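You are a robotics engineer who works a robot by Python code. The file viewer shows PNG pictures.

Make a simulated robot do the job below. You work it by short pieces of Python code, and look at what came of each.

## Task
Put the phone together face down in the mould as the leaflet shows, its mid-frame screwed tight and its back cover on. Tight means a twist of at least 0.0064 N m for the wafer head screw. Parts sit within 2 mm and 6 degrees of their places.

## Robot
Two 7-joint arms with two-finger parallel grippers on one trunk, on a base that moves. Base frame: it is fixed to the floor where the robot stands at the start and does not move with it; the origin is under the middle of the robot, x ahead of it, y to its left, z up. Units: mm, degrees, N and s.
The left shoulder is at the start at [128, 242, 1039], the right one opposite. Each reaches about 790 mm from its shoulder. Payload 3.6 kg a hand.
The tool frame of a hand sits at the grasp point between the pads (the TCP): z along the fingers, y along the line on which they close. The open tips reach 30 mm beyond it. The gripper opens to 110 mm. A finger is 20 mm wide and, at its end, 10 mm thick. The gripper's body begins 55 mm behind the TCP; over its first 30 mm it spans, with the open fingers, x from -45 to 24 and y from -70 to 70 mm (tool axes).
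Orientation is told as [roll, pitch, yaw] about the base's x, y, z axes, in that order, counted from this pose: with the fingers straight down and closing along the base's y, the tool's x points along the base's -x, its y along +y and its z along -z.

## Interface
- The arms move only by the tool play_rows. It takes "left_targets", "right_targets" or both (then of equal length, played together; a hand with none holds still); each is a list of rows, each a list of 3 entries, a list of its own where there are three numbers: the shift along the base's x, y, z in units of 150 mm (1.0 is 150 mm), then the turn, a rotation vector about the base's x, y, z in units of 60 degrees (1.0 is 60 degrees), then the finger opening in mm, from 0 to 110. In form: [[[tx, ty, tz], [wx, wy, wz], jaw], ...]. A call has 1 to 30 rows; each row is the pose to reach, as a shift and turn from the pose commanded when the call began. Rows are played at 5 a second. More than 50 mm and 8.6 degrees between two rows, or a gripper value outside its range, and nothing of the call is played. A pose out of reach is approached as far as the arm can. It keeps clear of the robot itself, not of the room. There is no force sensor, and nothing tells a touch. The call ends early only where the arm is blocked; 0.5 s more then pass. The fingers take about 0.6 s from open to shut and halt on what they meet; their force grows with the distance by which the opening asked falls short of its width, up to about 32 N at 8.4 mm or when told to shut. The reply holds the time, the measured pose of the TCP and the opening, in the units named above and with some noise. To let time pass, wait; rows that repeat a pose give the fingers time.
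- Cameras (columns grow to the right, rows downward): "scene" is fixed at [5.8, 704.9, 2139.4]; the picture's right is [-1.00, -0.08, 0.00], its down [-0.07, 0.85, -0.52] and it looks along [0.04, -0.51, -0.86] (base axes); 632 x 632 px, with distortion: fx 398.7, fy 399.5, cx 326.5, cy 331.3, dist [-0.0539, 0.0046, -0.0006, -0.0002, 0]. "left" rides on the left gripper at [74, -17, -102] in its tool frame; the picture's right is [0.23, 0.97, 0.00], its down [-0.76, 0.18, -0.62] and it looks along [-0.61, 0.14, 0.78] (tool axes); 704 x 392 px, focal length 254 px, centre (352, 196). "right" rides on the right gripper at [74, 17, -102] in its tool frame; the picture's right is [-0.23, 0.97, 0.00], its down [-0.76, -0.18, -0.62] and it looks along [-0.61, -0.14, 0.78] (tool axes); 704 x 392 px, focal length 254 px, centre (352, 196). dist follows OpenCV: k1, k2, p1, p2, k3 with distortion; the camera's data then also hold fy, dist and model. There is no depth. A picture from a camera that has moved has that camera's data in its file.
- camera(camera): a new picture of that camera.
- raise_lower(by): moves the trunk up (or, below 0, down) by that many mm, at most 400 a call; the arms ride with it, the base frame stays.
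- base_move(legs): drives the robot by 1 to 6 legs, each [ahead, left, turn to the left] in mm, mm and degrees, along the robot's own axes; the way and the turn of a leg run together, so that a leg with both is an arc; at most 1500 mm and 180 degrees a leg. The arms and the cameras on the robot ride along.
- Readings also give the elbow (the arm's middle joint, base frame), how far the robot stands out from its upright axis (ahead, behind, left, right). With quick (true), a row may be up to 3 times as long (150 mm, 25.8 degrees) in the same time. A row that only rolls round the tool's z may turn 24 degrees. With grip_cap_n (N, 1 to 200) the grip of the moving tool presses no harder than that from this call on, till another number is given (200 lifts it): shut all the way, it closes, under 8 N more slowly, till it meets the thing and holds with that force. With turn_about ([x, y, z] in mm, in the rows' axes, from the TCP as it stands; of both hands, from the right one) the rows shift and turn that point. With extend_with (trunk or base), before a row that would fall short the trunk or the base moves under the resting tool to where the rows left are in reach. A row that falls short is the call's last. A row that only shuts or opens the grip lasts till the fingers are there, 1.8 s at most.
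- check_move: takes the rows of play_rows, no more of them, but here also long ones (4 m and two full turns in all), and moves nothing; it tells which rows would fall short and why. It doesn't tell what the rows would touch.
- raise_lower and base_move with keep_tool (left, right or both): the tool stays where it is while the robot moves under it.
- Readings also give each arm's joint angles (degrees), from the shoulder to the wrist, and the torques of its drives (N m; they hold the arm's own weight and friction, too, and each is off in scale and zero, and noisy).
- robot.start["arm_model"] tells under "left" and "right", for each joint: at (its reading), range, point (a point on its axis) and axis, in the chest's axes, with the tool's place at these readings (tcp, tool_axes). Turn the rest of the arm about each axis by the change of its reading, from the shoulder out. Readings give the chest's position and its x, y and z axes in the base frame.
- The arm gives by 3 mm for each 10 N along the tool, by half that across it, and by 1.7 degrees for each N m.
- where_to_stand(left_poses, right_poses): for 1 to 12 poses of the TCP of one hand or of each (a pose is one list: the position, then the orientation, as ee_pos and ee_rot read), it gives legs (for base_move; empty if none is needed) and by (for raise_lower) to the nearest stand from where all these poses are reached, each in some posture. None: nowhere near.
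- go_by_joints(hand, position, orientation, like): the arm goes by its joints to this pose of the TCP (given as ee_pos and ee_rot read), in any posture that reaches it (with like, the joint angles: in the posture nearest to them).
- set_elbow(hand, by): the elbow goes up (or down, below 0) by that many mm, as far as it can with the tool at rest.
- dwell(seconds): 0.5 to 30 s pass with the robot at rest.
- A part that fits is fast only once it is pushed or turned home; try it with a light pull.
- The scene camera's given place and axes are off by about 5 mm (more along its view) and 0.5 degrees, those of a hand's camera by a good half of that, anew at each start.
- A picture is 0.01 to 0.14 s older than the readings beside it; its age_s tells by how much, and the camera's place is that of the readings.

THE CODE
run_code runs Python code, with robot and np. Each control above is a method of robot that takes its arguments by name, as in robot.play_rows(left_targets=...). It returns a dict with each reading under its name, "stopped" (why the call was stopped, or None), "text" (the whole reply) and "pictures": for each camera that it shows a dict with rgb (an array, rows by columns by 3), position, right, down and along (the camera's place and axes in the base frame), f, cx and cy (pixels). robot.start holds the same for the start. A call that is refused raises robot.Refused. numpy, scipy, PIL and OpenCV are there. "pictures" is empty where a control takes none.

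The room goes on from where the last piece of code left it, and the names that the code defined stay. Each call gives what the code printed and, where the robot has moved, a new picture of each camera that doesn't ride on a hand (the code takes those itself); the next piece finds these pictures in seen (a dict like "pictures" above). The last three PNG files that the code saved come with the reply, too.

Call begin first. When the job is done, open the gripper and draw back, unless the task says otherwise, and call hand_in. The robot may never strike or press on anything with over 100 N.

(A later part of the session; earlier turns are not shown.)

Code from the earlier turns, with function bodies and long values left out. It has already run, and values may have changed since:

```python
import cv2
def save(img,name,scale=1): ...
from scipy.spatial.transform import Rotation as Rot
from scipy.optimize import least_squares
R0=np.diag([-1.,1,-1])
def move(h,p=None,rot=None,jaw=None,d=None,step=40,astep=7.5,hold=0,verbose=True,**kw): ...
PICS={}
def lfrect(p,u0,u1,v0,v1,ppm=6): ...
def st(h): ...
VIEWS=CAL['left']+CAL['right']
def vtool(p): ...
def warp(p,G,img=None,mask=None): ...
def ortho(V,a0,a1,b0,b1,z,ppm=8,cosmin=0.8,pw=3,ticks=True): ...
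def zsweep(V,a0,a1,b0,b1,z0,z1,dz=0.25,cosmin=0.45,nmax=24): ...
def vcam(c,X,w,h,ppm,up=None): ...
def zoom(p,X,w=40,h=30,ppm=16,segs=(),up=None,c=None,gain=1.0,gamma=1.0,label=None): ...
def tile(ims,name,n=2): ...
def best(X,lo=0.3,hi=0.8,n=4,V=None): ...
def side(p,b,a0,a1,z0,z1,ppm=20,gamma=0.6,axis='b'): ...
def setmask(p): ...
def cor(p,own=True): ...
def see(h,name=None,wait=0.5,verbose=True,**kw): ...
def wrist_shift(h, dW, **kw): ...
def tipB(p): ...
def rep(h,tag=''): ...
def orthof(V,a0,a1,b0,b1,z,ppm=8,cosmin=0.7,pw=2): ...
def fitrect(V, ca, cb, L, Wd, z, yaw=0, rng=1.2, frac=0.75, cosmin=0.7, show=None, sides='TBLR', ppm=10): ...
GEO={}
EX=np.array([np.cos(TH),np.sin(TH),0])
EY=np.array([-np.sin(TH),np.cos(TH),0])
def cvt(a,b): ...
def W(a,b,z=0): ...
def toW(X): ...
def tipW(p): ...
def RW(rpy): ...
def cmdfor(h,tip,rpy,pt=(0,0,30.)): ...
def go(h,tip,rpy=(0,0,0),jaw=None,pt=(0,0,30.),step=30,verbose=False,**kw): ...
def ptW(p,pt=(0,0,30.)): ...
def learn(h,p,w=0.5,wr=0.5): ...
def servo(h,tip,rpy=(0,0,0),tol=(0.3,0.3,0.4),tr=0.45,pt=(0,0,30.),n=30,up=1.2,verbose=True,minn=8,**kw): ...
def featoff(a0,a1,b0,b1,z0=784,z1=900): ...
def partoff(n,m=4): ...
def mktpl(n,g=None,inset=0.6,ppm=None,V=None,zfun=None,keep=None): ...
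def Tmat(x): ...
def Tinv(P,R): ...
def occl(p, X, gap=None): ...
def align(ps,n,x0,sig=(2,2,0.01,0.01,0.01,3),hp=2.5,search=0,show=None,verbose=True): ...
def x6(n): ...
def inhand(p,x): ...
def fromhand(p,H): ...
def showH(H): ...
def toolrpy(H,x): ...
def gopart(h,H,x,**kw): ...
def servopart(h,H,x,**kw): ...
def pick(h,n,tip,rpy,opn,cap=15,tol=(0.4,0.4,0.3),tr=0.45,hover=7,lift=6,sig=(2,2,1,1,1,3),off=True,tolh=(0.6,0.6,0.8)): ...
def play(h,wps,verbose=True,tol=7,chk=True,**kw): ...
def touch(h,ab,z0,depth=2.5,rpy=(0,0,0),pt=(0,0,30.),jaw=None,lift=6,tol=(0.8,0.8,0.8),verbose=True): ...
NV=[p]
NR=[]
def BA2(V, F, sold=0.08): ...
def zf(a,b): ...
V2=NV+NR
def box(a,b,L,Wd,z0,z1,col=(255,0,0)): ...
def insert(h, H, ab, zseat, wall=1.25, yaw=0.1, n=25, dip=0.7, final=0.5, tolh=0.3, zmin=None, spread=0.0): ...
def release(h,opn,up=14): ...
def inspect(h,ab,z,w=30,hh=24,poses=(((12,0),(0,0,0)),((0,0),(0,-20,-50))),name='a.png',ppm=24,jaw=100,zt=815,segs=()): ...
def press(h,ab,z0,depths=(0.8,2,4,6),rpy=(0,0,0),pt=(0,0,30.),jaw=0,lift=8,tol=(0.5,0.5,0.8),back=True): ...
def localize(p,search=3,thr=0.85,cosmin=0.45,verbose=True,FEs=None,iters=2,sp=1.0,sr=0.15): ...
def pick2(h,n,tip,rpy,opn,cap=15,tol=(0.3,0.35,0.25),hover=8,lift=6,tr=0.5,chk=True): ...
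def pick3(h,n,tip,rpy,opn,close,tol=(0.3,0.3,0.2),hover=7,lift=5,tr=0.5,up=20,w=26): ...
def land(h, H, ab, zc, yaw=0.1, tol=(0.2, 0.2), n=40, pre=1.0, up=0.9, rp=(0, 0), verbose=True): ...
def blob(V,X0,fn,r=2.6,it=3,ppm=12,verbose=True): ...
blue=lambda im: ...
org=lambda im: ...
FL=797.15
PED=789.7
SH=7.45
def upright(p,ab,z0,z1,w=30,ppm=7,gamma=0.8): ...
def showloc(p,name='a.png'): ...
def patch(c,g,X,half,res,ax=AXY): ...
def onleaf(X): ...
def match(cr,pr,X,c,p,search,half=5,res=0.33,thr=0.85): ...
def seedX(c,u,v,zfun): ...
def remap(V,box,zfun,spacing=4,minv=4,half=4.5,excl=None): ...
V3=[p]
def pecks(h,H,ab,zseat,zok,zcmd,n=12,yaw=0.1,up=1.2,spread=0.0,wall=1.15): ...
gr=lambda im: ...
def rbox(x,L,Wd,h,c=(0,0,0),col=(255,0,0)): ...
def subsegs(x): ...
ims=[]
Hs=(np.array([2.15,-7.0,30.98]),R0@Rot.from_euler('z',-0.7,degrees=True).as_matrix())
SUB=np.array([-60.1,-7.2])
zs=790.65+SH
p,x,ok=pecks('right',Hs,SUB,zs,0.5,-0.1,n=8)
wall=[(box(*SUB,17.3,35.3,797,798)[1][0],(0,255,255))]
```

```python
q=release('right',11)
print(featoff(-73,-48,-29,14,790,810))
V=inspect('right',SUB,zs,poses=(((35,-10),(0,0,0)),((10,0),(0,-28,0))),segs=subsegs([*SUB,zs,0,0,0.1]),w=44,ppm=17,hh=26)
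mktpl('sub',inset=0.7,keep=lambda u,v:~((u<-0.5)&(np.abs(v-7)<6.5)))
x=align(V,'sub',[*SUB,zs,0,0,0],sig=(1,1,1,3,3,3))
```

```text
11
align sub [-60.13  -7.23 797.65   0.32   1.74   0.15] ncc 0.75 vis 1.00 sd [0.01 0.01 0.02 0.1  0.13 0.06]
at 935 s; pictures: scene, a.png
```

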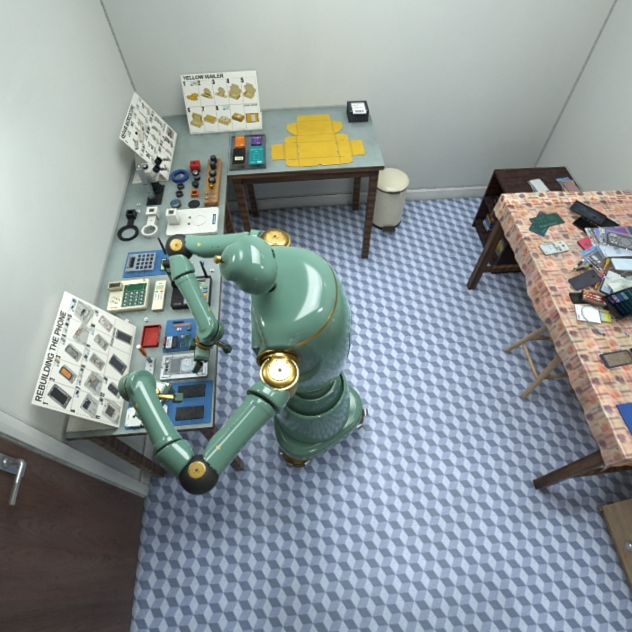

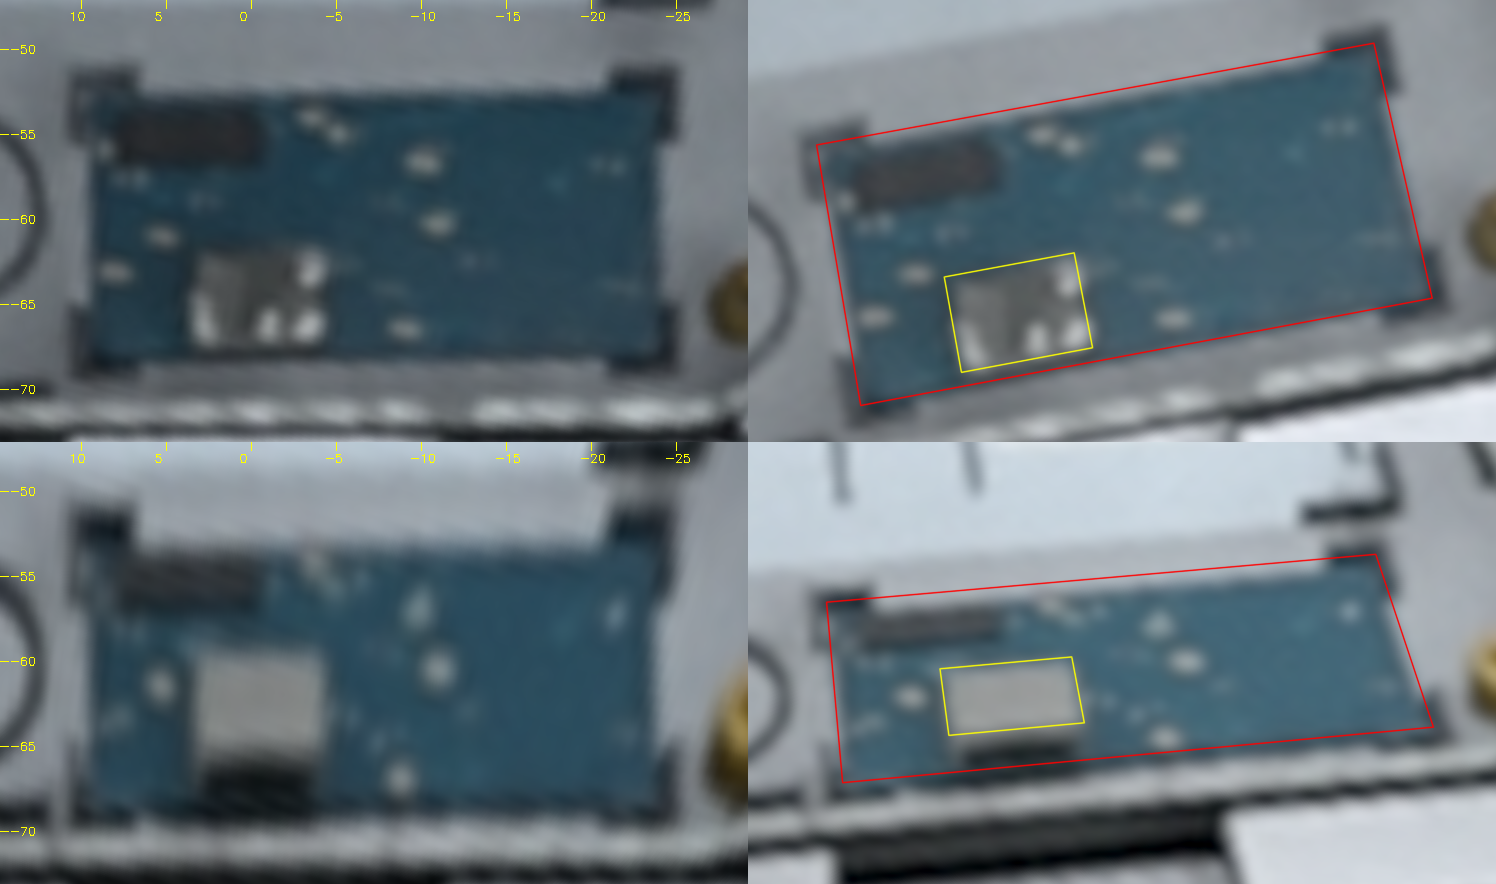

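```python
ims=[]
for k in ['s5','s6','s7','s8','s9','s10','s11','s13']:
    ims.append(np.ascontiguousarray(PICS[k]['rgb']))
    cv2.putText(ims[-1].copy(),k,(4,14),0,0.5,(255,255,0),1)
tile(ims,'a.png',2)
```

```text
at 935 s; pictures: a.png
```

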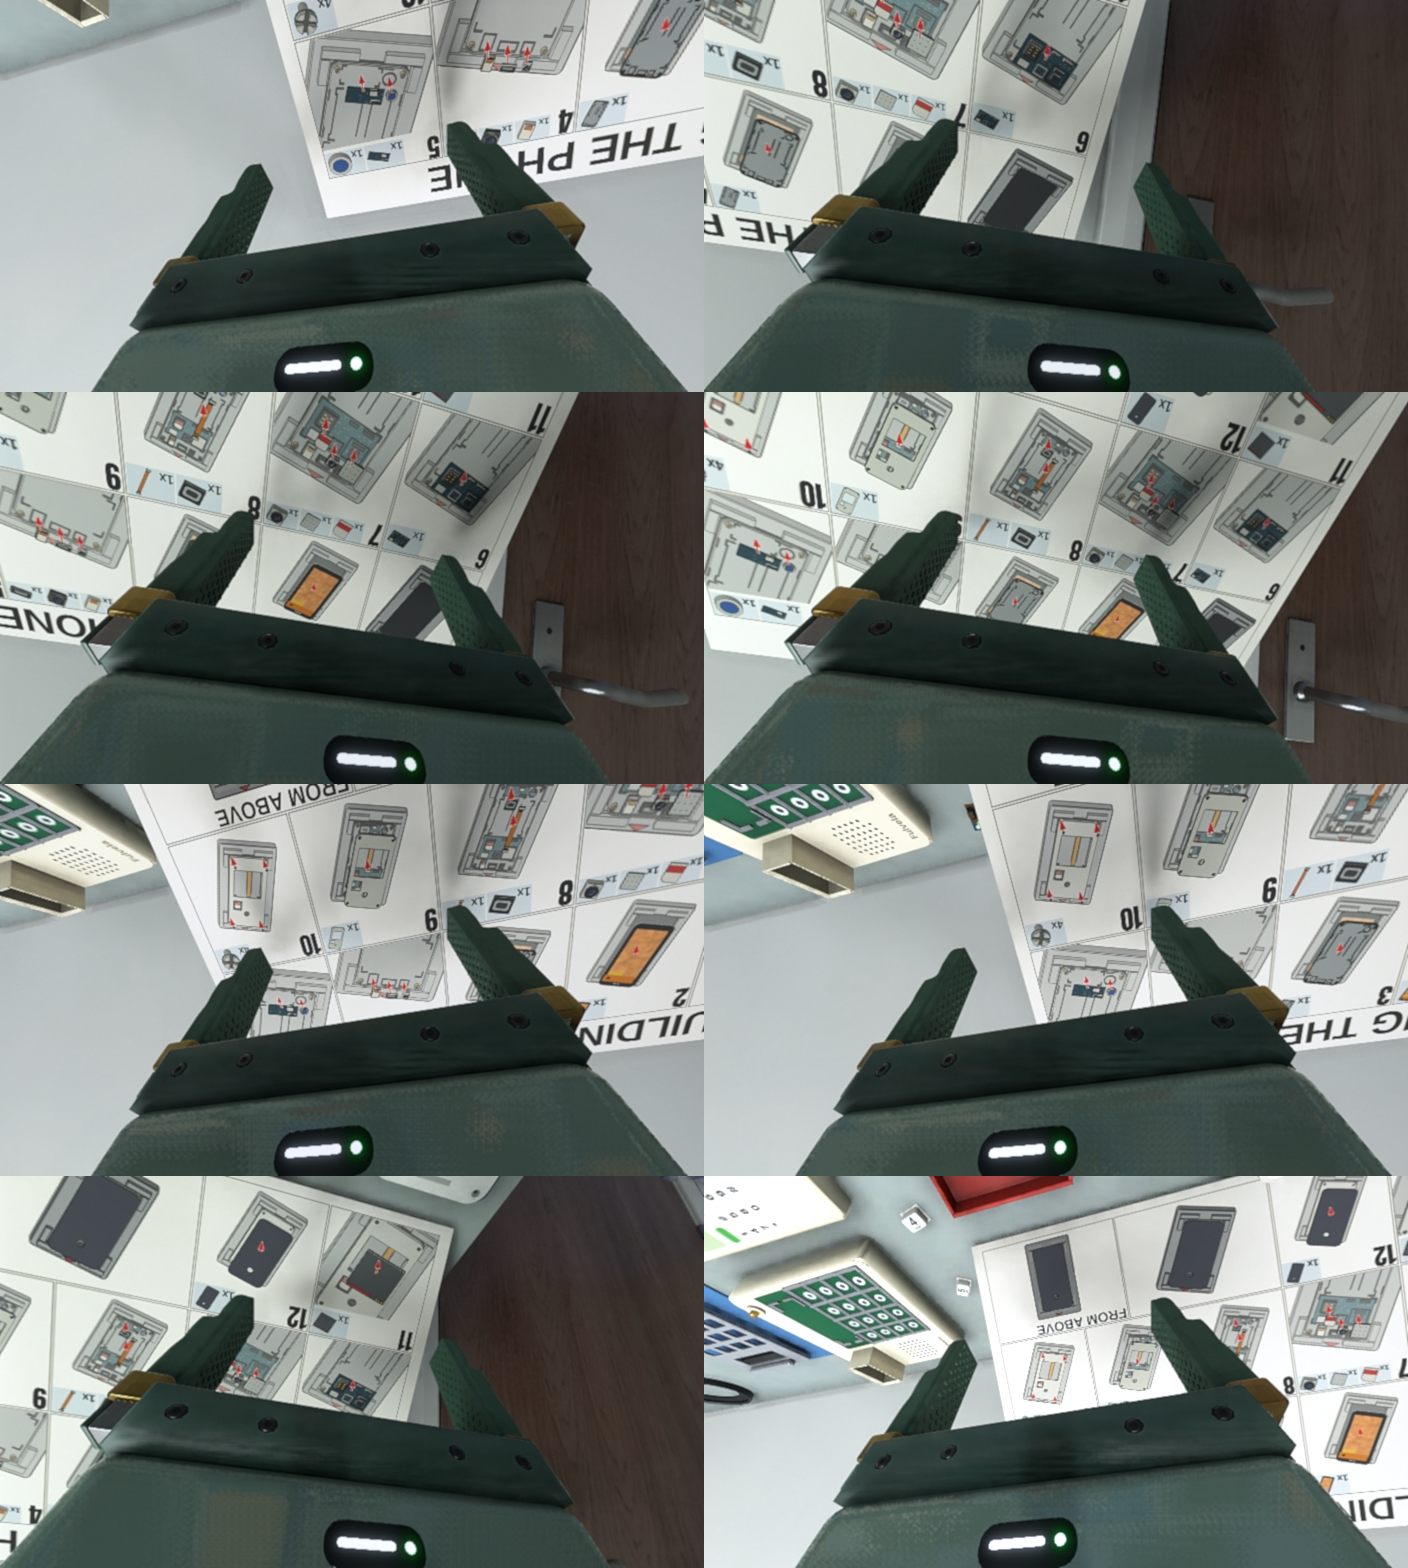

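```python
def cellim(k,col,row,ppm=7):
    uc=50+80*col;vc=226-86*row
    return np.clip(lfrect(PICS[k],uc-46,uc+46,vc-46,vc+46,ppm),0,255).astype(np.uint8)
tile([cellim('s5',4,0),cellim('s6',0,1),cellim('s7',1,1),cellim('s8',2,1),cellim('s9',3,1),cellim('s10',4,1)],'a.png',2)
```

```text
at 935 s; pictures: a.png
```

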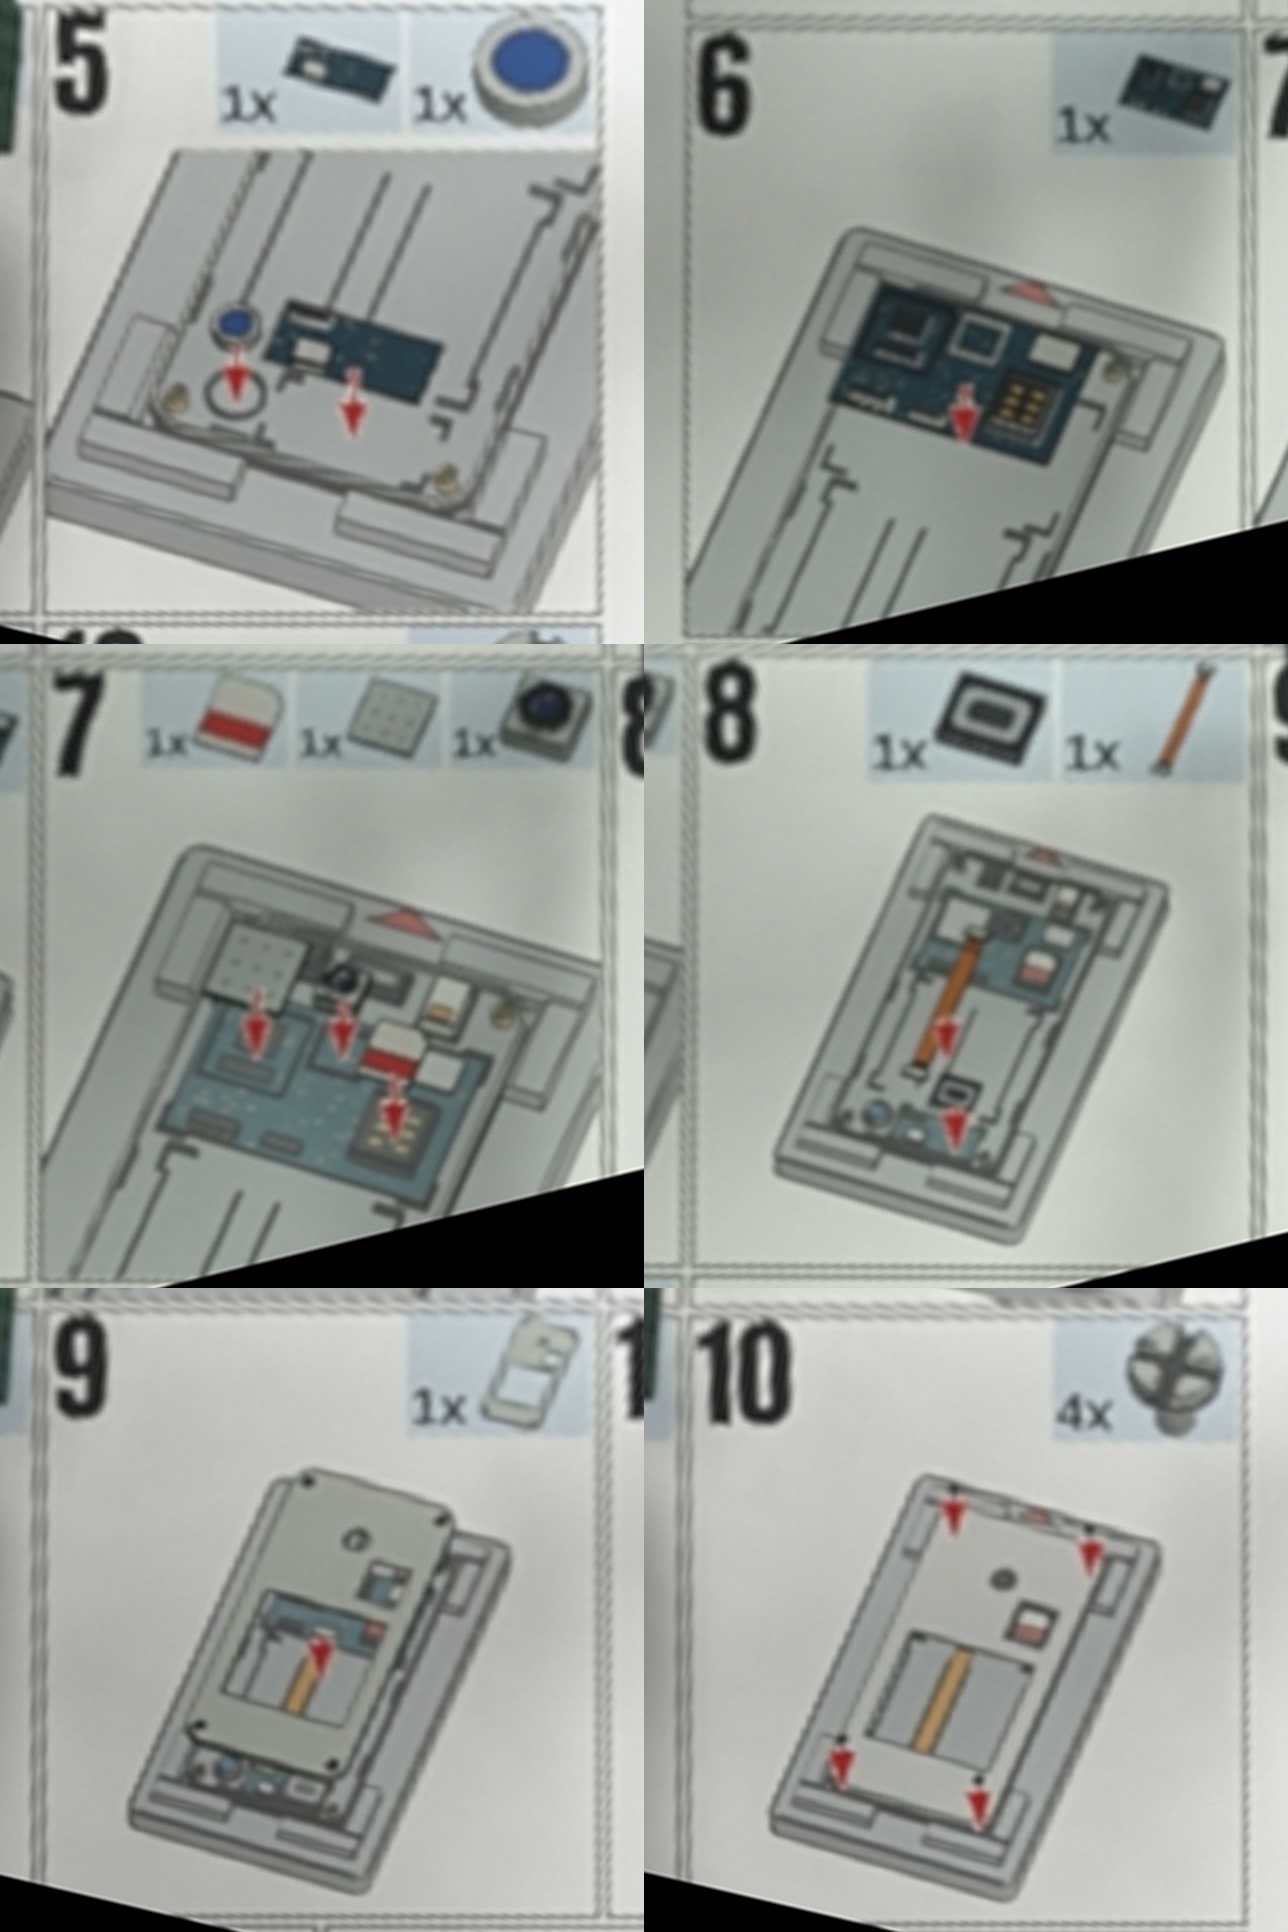

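```python
h='right'
go(h,(-59,-2,FL+20),(0,0,0),jaw=100)
go(h,(-59,-2,FL+20),(0,0,0),jaw=0)
w=press(h,(-60,-3),FL+3.55,depths=(0.8,2,3.5))
go(h,(-59,-15,FL+16),(20,0,0),pt=(0,-10,30))
w=press(h,(-59,-15.5),FL+0.8,depths=(0.8,2,3.5),rpy=(20,0,0),pt=(0,-10,30),tol=(0.4,0.5,0.8))
```

```text
press 0.8 [-59.59  -3.21] z-FL 3.65 rpy [-0.13  0.37 -0.02]
  press 2.0 [-59.61  -3.21] z-FL 3.62 rpy [-0.01  0.21 -0.03]
  press 3.5 [-59.62  -3.2 ] z-FL 3.57 rpy [ 0.02  0.19 -0.03]
  eased [-59.47  -3.35] z-FL 3.63
  press 0.8 [-58.56 -15.99] z-FL 0.03 rpy [20.08  0.13 -0.01]
  press 2.0 [-58.54 -16.  ] z-FL -0.29 rpy [20.11  0.01 -0.02]
  press 3.5 [-58.51 -15.97] z-FL -0.52 rpy [20.15  0.09  0.01]
  eased [-58.89 -15.9 ] z-FL 0.20
at 955 s; pictures: scene
```

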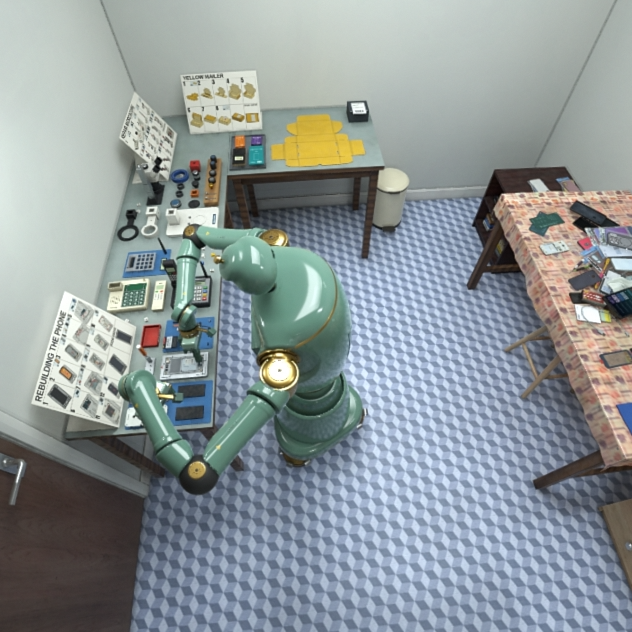

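```python
go(h,(-59,-15,FL+25),(20,0,0),pt=(0,-10,30))
go(h,(-50,10,820),(0,0,0),jaw=100)
V5=[]
for tip,r_ in[((-45,12,812),(0,0,0)),((-55,12,818),(0,-20,0)),((-50,14,818),(0,-25,-40)),((-50,14,818),(0,-25,30))]:
    go(h,tip,r_,jaw=100);V5.append(see(h))
save(ortho(V5,-75,-35,-28,40,FL+2,20,cosmin=0.6),'a.png')
tile([zoom(p,W(-57,16,FL+1),44,34,17,gamma=0.8) for p in V5],'b.png')
```

```text
see tip [-45.28  11.93 812.14] rpy [ 0.1   0.16 -0.13] | read [-46.2   12.41 811.1 ] gap 99.9 | n 69 e 0.19 [0.04 0.04 0.07]
see tip [-55.36  11.35 818.4 ] rpy [  0.01 -20.11  -0.11] | read [-54.09  10.77 818.73] gap 99.9 | n 52 e 0.27 [0.09 0.07 0.14]
see tip [-50.51  13.48 817.48] rpy [ -0.31 -25.02 -39.75] | read [-50.27  12.6  818.06] gap 99.9 | n 38 e 0.21 [0.06 0.06 0.06]
see tip [-50.21  13.25 818.1 ] rpy [ -0.37 -24.99  29.96] | read [-50.37  13.66 819.69] gap 99.9 | n 68 e 0.31 [0.06 0.04 0.05]
at 964 s; pictures: scene, a.png, b.png
```

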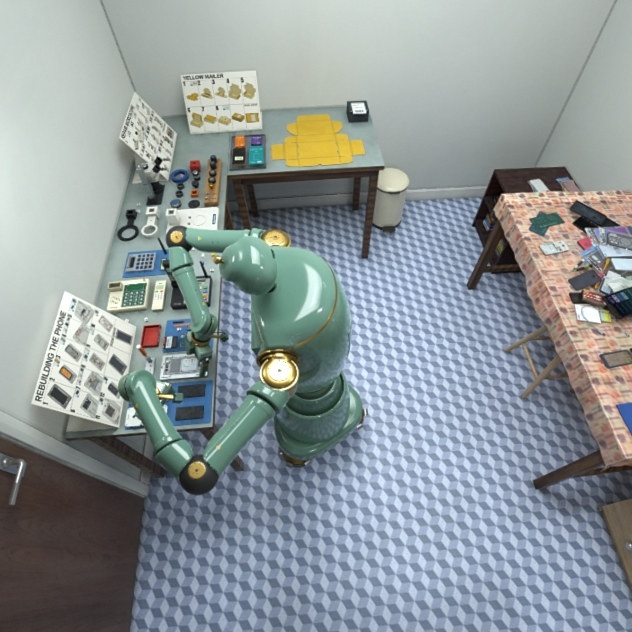

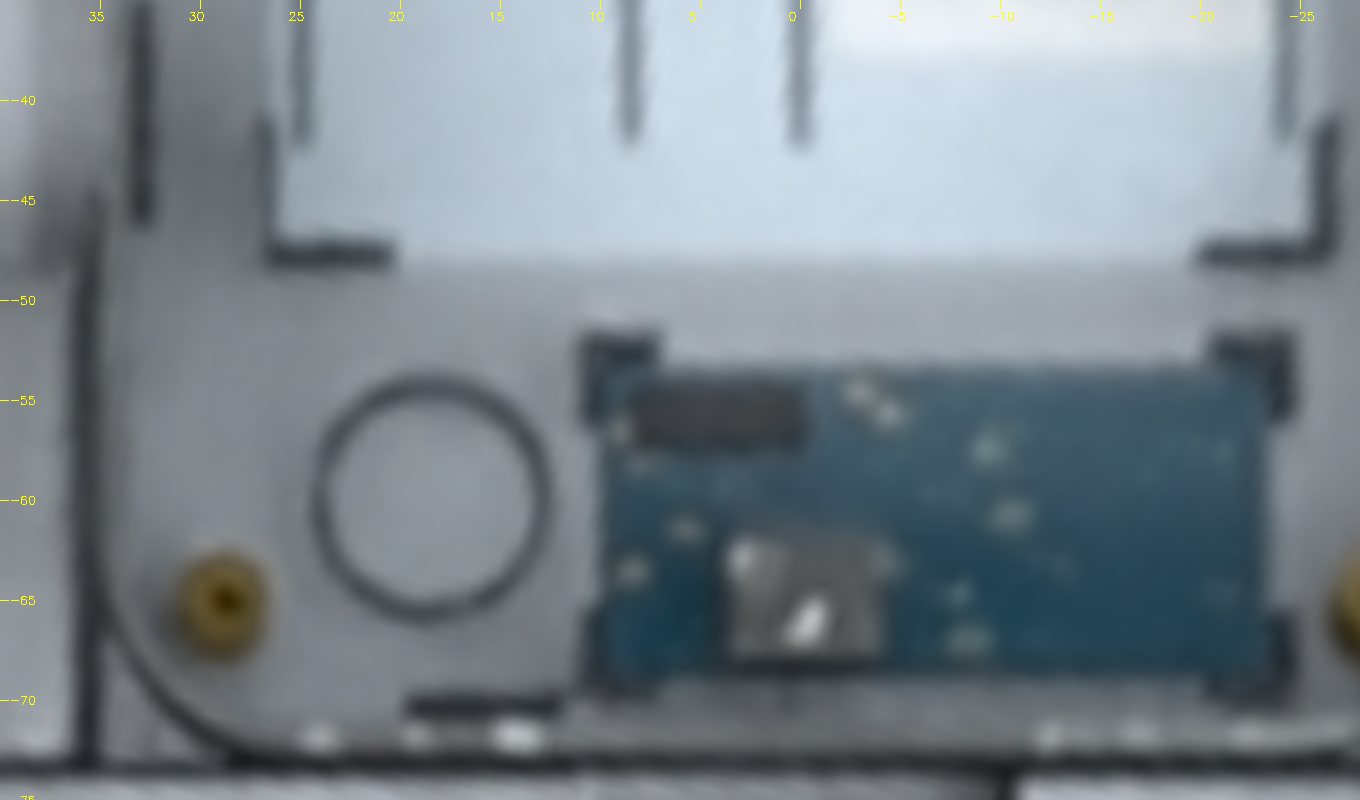

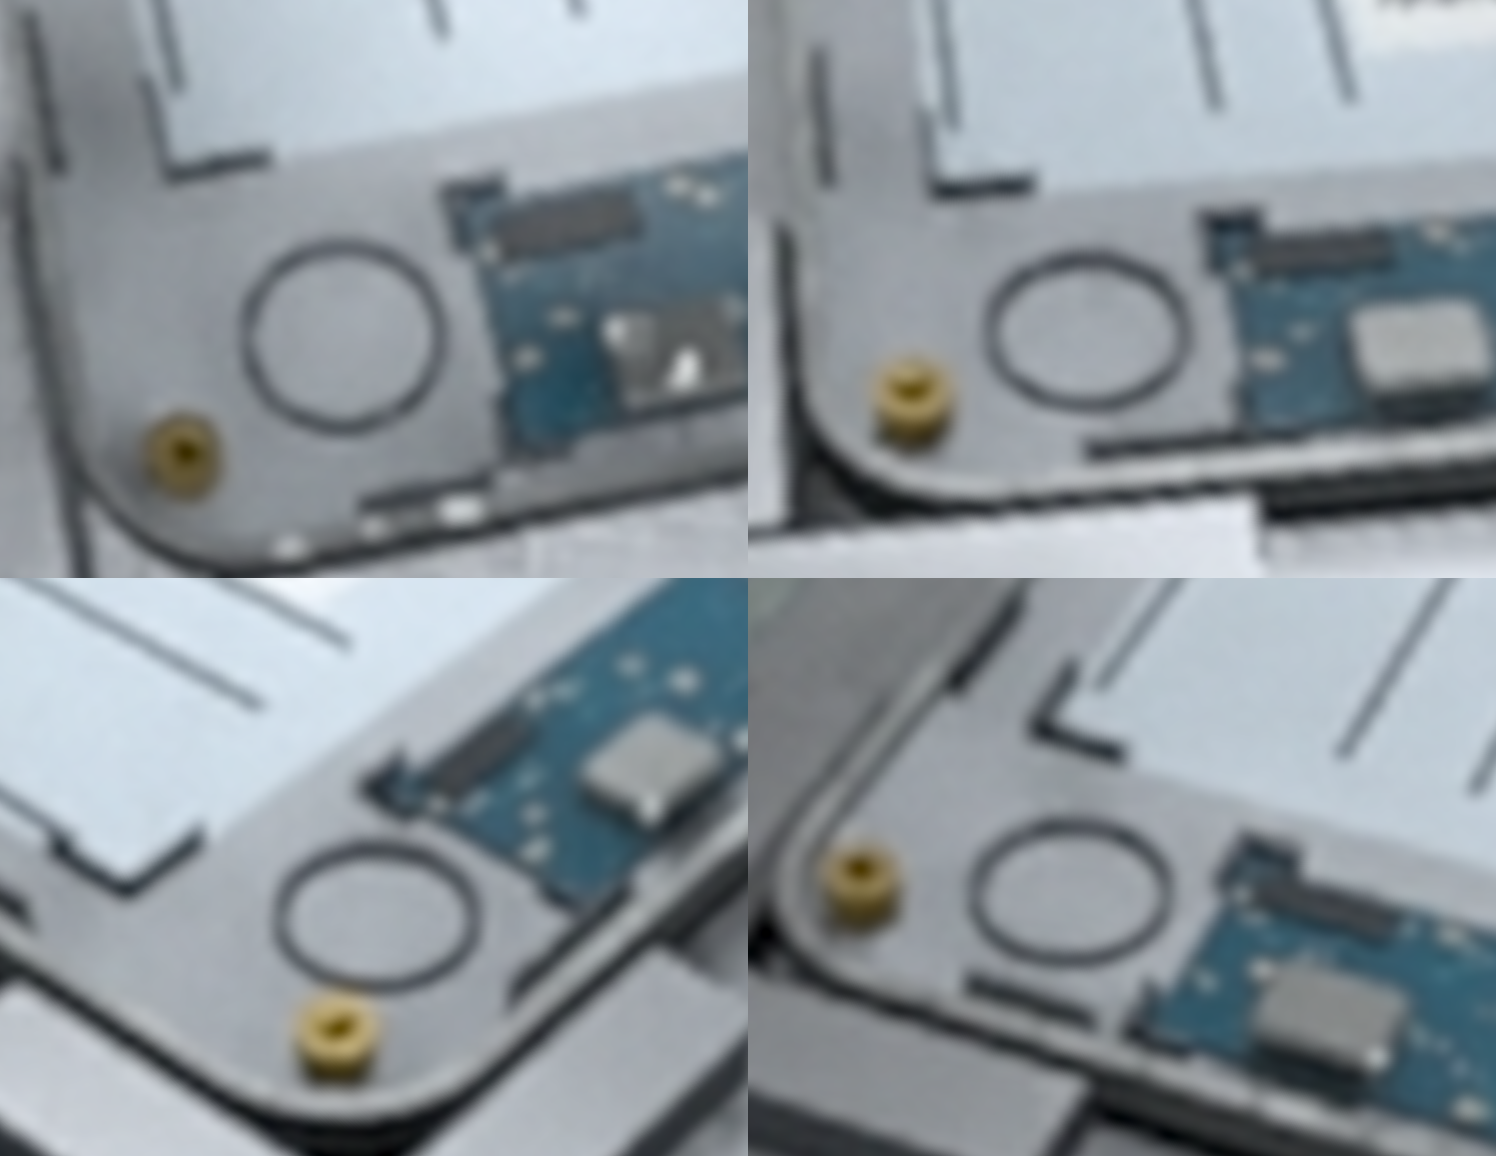

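```python
Vm=best(W(-82.85,-197.6,793),0.55,1.0,10)
print([p.get('name') for p in Vm])
Xm=blob(Vm,W(-82.85,-197.6,793),blue,r=5)
print(zsweep(VIEWS,-87,-78.7,-201.8,-193.4,791,795))
def circ(x,r,col=(255,0,0),n=33): 
    t=np.linspace(0,2*np.pi,n);return ([W(x[0]+r*np.cos(k),x[1]+r*np.sin(k),x[2]) for k in t],col)
Vs=best(W(-82.85,-197.6,793),0.3,0.8,4)
tile([zoom(p,W(-82.85,-197.6,792),22,18,30,segs=[circ(Xm,5),circ([Xm[0],Xm[1],PED],5,(0,255,0))],gamma=0.8) for p in Vs[:2]+Vm[:2]],'a.png')
tile([zoom(p,W(-59.15,18.25,FL+1),22,18,30,segs=[circ([-59.15,18.25,FL+1.15],5.7),circ([-59.15,18.25,FL],5.7,(0,255,0))],gamma=0.8) for p in V5],'b.png')
```

```text
['tr6', 'tr7', 'tr1', 'cr16', 'tr0', 'cr1', 'cr13', 'cl7', 'sr7', 'cr12']
[ -82.73 -197.87  792.91] res 0.1 10
(792.73, 0.82, 19)
at 964 s; pictures: a.png, b.png
```

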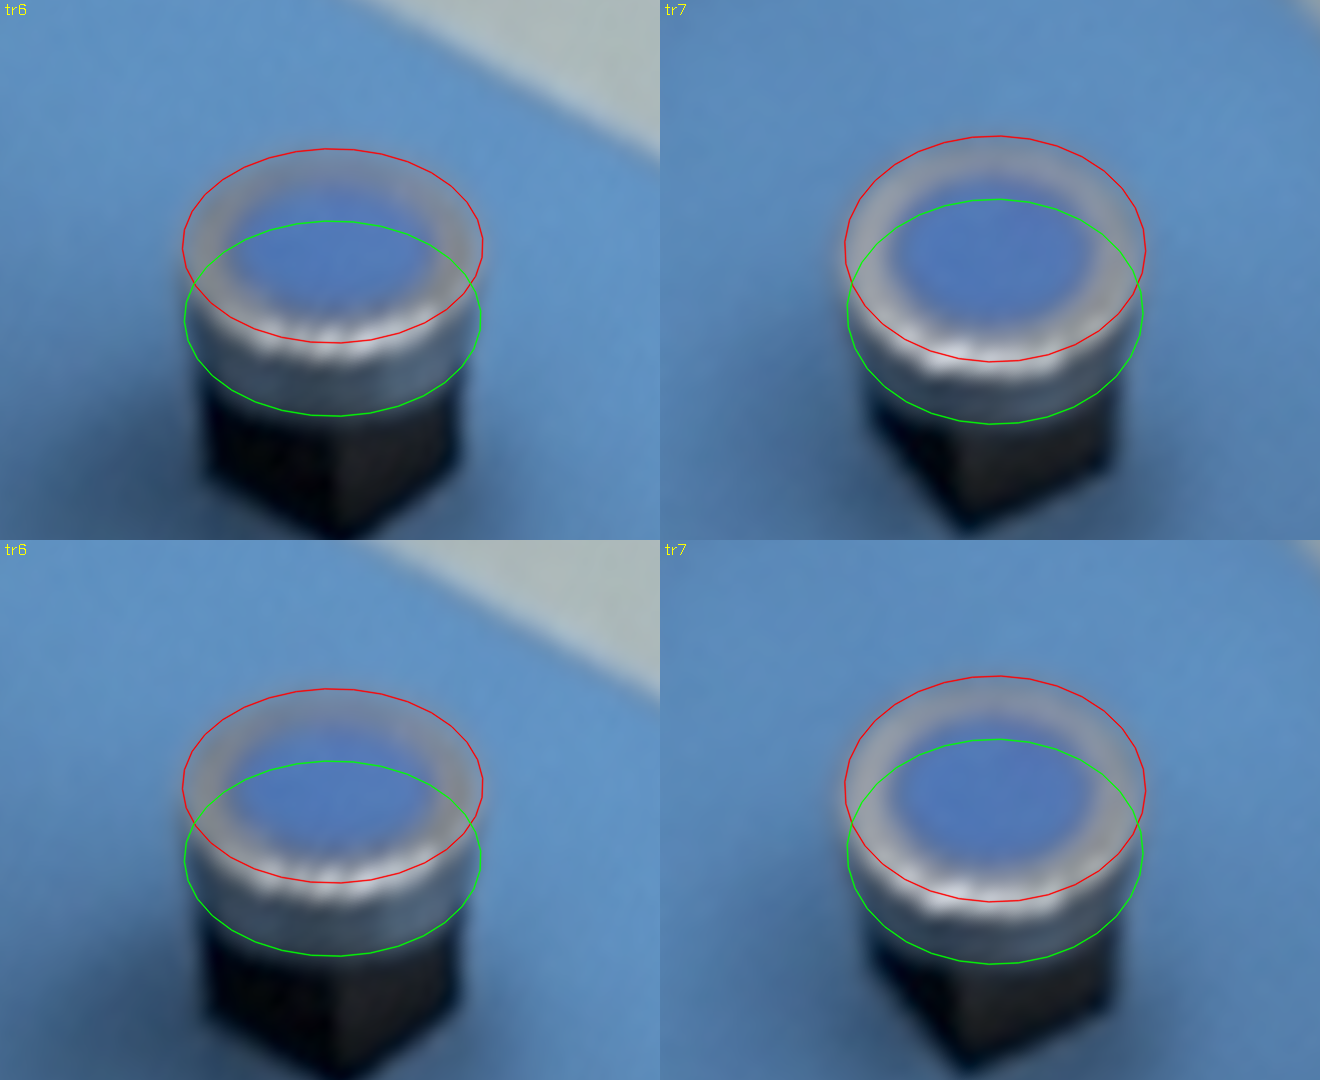

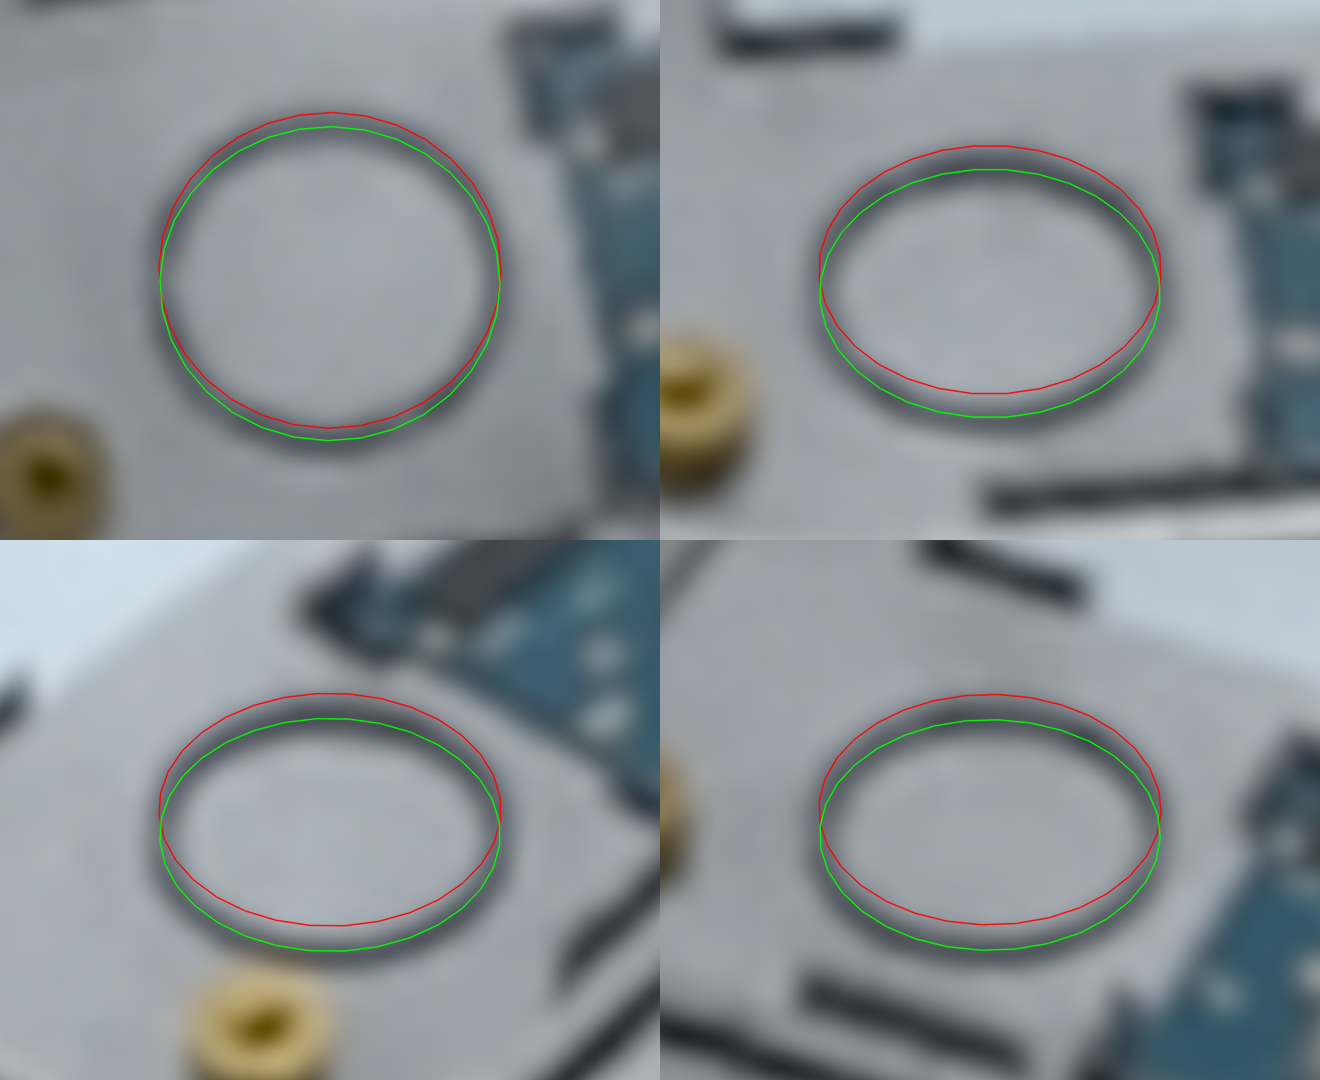

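```python
def fitring(V,x0,mode='dark',rng=1.2,r=None,verbose=True,fn=None):
    x=np.array(x0,float)
    for it in range(3):
        D=[]
        for p in V:
            t=np.linspace(0,2*np.pi,36,endpoint=False);s_=np.arange(-rng,rng+.01,0.05)
            rr=x[3]+s_
            G=W(x[0],x[1],x[2])[None,None]+rr[None,:,None]*(np.cos(t)[:,None,None]*EX+np.sin(t)[:,None,None]*EY)
            im,m,dens,cv_=warp(p,G)
            if m.mean()<0.98 or cv_.mean()<0.5: continue
            g=im.mean(-1) if fn is None else fn(im)
            from scipy.ndimage import gaussian_filter1d as gf
            g=gf(g,3,axis=1) if mode=='dark' else -np.abs(gf(g,3,axis=1,order=1))
            i=g.argmin(1);c=cor(p)
            for k in range(len(t)):
                if 0<i[k]<len(s_)-1: D.append((c['position'],G[k,i[k]]))
        C=np.array([toW(d[0]) for d in D]);Q=np.array([toW(d[1]) for d in D])
        def res(y):
            P=C+(Q-C)*((y[2]-C[:,2])/(Q[:,2]-C[:,2]))[:,None]
            return (np.linalg.norm(P[:,:2]-y[:2],axis=1)-y[3])/0.07
        o=least_squares(res,x,loss='cauchy');x=o.x
    if verbose: print('ring',x,'z-FL %.2f'%(x[2]-FL),'n',len(D),'med %.2f'%(np.median(np.abs(o.fun))*0.07),np.sqrt(np.diag(np.linalg.inv(o.jac.T@o.jac))))
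    return x
fitring(V5,[-59.3,18.25,FL+0.4,5.7])
for nm,V in[('V2',V2),('V3',V3),('NR',NR),('NV',NV)]:
    try: print(nm,len(V));fitring(V,[-59.3,18.25,FL+0.4,5.7])
    except Exception as e: print(nm,e)
fitring(best(W(-82.85,-197.6,793),0.5,1.0,20),[-82.73,-197.87,792.9,3.5],mode='edge',fn=lambda im:im[...,2]-im[...,0],rng=0.9)
```

```text
ring [-59.16  18.3  797.06   5.73] z-FL -0.09 n 144 med 0.05 [0.02 0.01 0.03 0.01]
V2 19
ring [-59.18  18.28 797.15   5.68] z-FL 0.00 n 288 med 0.05 [0.01 0.01 0.03 0.01]
V3 9
ring [-59.17  18.32 797.04   5.74] z-FL -0.11 n 288 med 0.05 [0.04 0.02 0.05 0.01]
NR 13
ring [-59.19  18.27 797.17   5.69] z-FL 0.02 n 216 med 0.05 [0.01 0.01 0.03 0.01]
NV 6
ring [-59.16  18.3  797.06   5.68] z-FL -0.09 n 72 med 0.04 [0.04 0.04 0.18 0.01]
ring [ -82.79 -197.72  792.73    3.02] z-FL -4.42 n 684 med 0.23 [0.01 0.04 0.04 0.01]
at 964 s; pictures: none, as the robot has not moved
```

```python
GEO['motor']=np.array([-82.79,-197.75,10,10,0,792.8])
go(h,(-50,10,840),(0,0,0),jaw=60)
go(h,(-75,-197.75,840),(0,-10,0),jaw=15)
H0,H1=pick3(h,'motor',(-82.79+7.8,-197.75,791.0+1.39),(0,-10,0),15,8.4,tol=(0.25,0.35,0.2),lift=4,w=24)
```

```text
servo right tries 7 ok True at [ -74.97 -197.98  792.57] err [ 0.02 -0.23  0.18] rot [-0.16  0.21  0.08] gap 15.0 n 23 sd [0.21 0.09 0.28]
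see tip [ -74.45 -197.91  792.99] rpy [ -0.15 -10.26   0.12] | read [ -75.22 -197.2   793.73] gap 9.4 | n 23 e 0.26 [0.19 0.09 0.27]
in hand [ 7.66  0.24 -1.56] [ 0.11  9.77 -0.08]
in hand [ 8.24  0.17 -1.3 ] [ 0.13 10.26 -0.09]
see tip [ -74.52 -197.9   796.48] rpy [ -0.18 -10.17   0.07] | read [ -75.89 -197.93  796.54] gap 9.4 | n 27 e 0.31 [0.22 0.08 0.23]
at 981 s; pictures: scene, a.png
```

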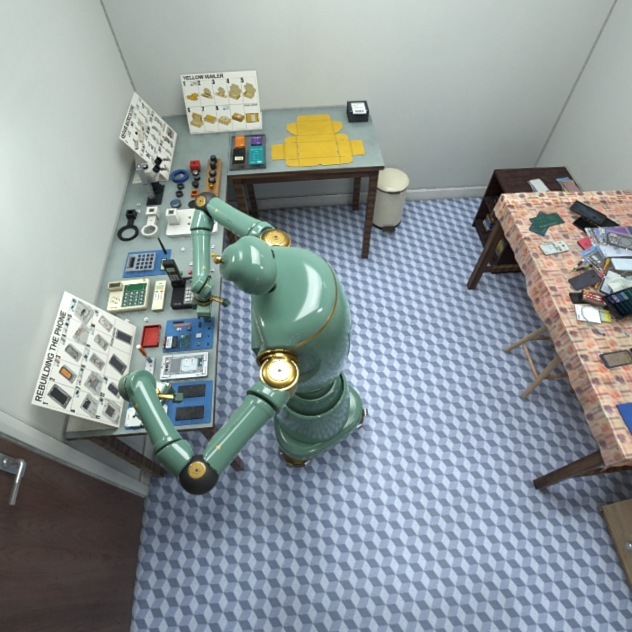

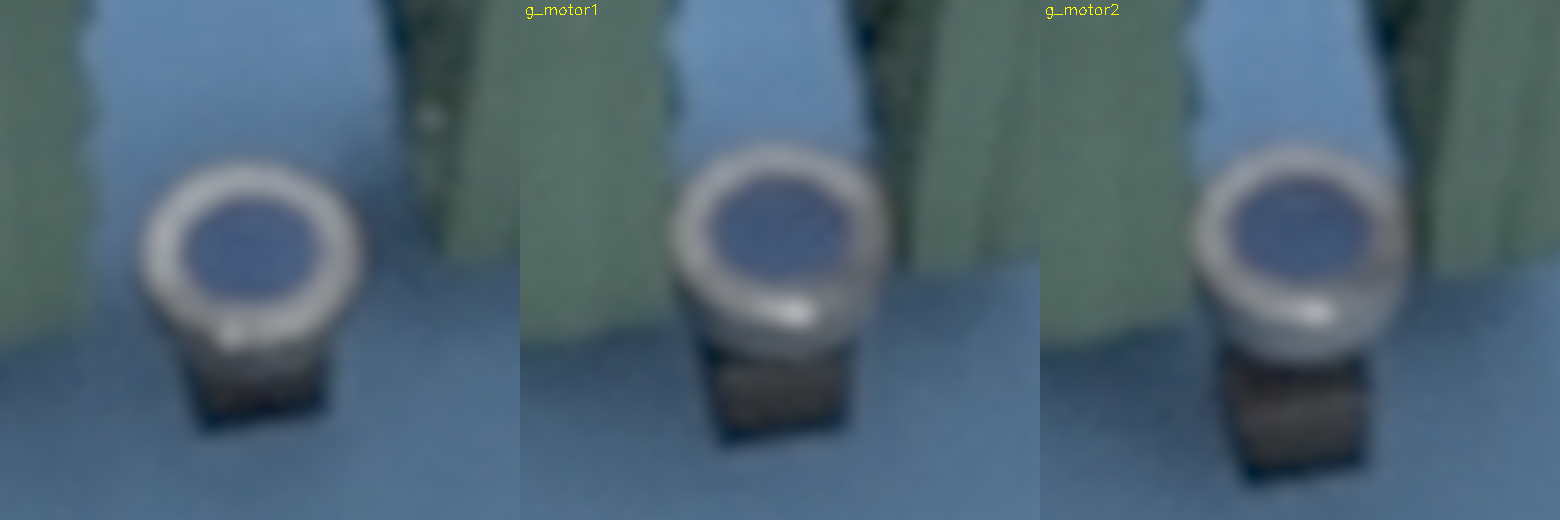

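```python
def raypt(p,X0,fn,r=4.5,ppm=12,it=3):
    # centroid ray of a blob near X0; returns camera position and direction (base)
    X=np.array(X0,float);c=cor(p)
    for k in range(it):
        v=vcam(c,X,2*r,2*r,ppm);n=int(2*r*ppm)
        xs=(np.arange(n)+.5-v['cx'])/v['f'];G=v['position']+np.linalg.norm(X-v['position'])*(v['along'][None,None]+xs[None,:,None]*v['right']+xs[:,None,None]*v['down'])
        im=warp(p,G)[0];s_=fn(im);rr=np.hypot(*np.meshgrid(xs,xs));mk=rr<xs.max()
        lo,hi=np.percentile(s_[mk],[20,90]);s_=np.clip((s_-lo)/(hi-lo)-0.4,0,0.3)*mk
        X=(G*s_[...,None]).sum((0,1))/s_.sum()
    d=X-c['position'];return c['position'],d/np.linalg.norm(d)
def Hon(p,H,fn,z,r=3.9):
    t,R=vtool(p);o,d=raypt(p,t+R@H[0],fn,r);o=R.T@(o-t);d=R.T@d
    return o+d*(z-o[2])/d[2]
dk=lambda im:im[...,2]-im[...,0]
for k in '012': print(Hon(PICS['g_motor'+k],H0,dk,30-1.56)-[0,0,30])
Hm=(Hon(PICS['g_motor2'],H0,dk,30-1.4),H0[1])
move(h,d=[0,0,30],step=10,verbose=False)
gopart(h,Hm,[30,0,830,0,0,0],step=25)
servopart(h,Hm,[30,0,FL+3.1+1.5,0,0,0],tol=(1,1,0.5),tr=0.6)
for dz in(0.3,-0.4,-1.0):
    gopart(h,Hm,[30,0,FL+3.1+dz,0,0,0],step=1);p=see(h,verbose=False)
    print(dz,fromhand(p,Hm)-[0,0,FL,0,0,0],Hon(p,Hm,dk,Hm[0][2])-[0,0,30],p['gap'],p['loc'][0])
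save(zoom(p,W(*fromhand(p,Hm)[:3]),24,24,24,gamma=0.7),'a.png')
gopart(h,Hm,[30,0,FL+12,0,0,0],step=3)
```

```text
[ 7.87  0.46 -1.56]
[ 7.01 -0.06 -1.56]
[ 7.02 -0.09 -1.56]
servo right tries 2 ok True at [ 30.6   -0.19 801.78] err [ 0.6  -0.19  0.03] rot [ 0.12  0.48 -0.06] gap 9.4 n 152 sd [0.02 0.03 0.03]
0.3 [29.85 -0.86  2.87 -0.35  0.05 -0.06] [ 6.97 -0.1  -1.4 ] 9.4 158
-0.4 [29.6  -0.63  2.12 -0.35  0.05 -0.05] [ 6.99 -0.09 -1.4 ] 9.4 156
-1.0 [29.65 -0.66  2.13 -0.35  0.05 -0.06] [ 6.93 -0.07 -1.4 ] 9.4 157
at 991 s; pictures: scene, a.png
```

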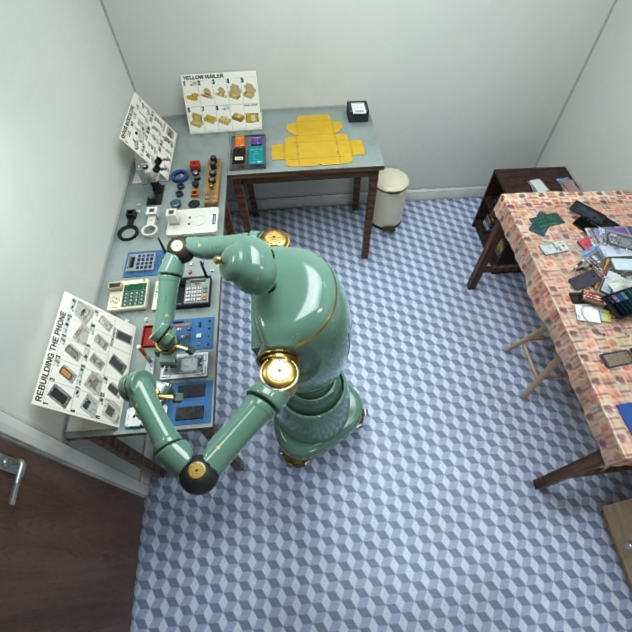

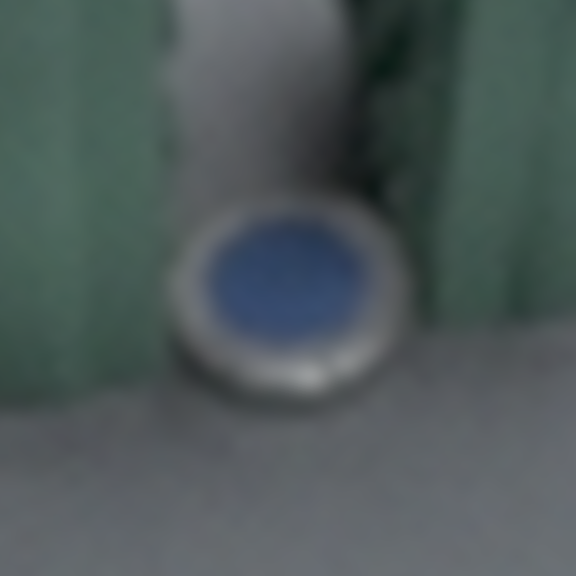

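```python
Hm=(Hon(p,Hm,dk,30-2.3),H0[1]);showH(Hm)
RG=np.array([-59.17,18.29])
gopart(h,Hm,[RG[0],RG[1],FL+14,0,0,1.5],step=20)
p=servopart(h,Hm,[RG[0]+0.1,RG[1],FL+7.2,0,0,1.5],tol=(0.4,0.4,0.5),tr=0.5)
ims=[zoom(p,W(*RG,FL+3),40,30,18,gamma=0.7)]
gopart(h,Hm,[RG[0]+0.3,RG[1],FL+5.0,0,0,1.5],step=1);p=see(h,verbose=False);print(fromhand(p,Hm)-[*RG,FL,0,0,0],Hon(p,Hm,dk,Hm[0][2])-[0,0,30],p['gap'],p['loc'][0])
ims.append(zoom(p,W(*RG,FL+3),40,30,18,gamma=0.7));tile(ims,'a.png')
```

```text
in hand [ 7.39  0.05 -2.3 ] [ 0.11  9.77 -0.08]
servo right tries 3 ok True at [-59.07  18.07 804.38] err [-0.   -0.22  0.03] rot [-0.28  0.25 -0.12] gap 9.4 n 57 sd [0.05 0.09 0.07]
[ 0.88 -0.05  5.57 -0.23  0.33  1.37] [ 7.43  0.11 -2.3 ] 9.4 55
at 998 s; pictures: scene, a.png
```

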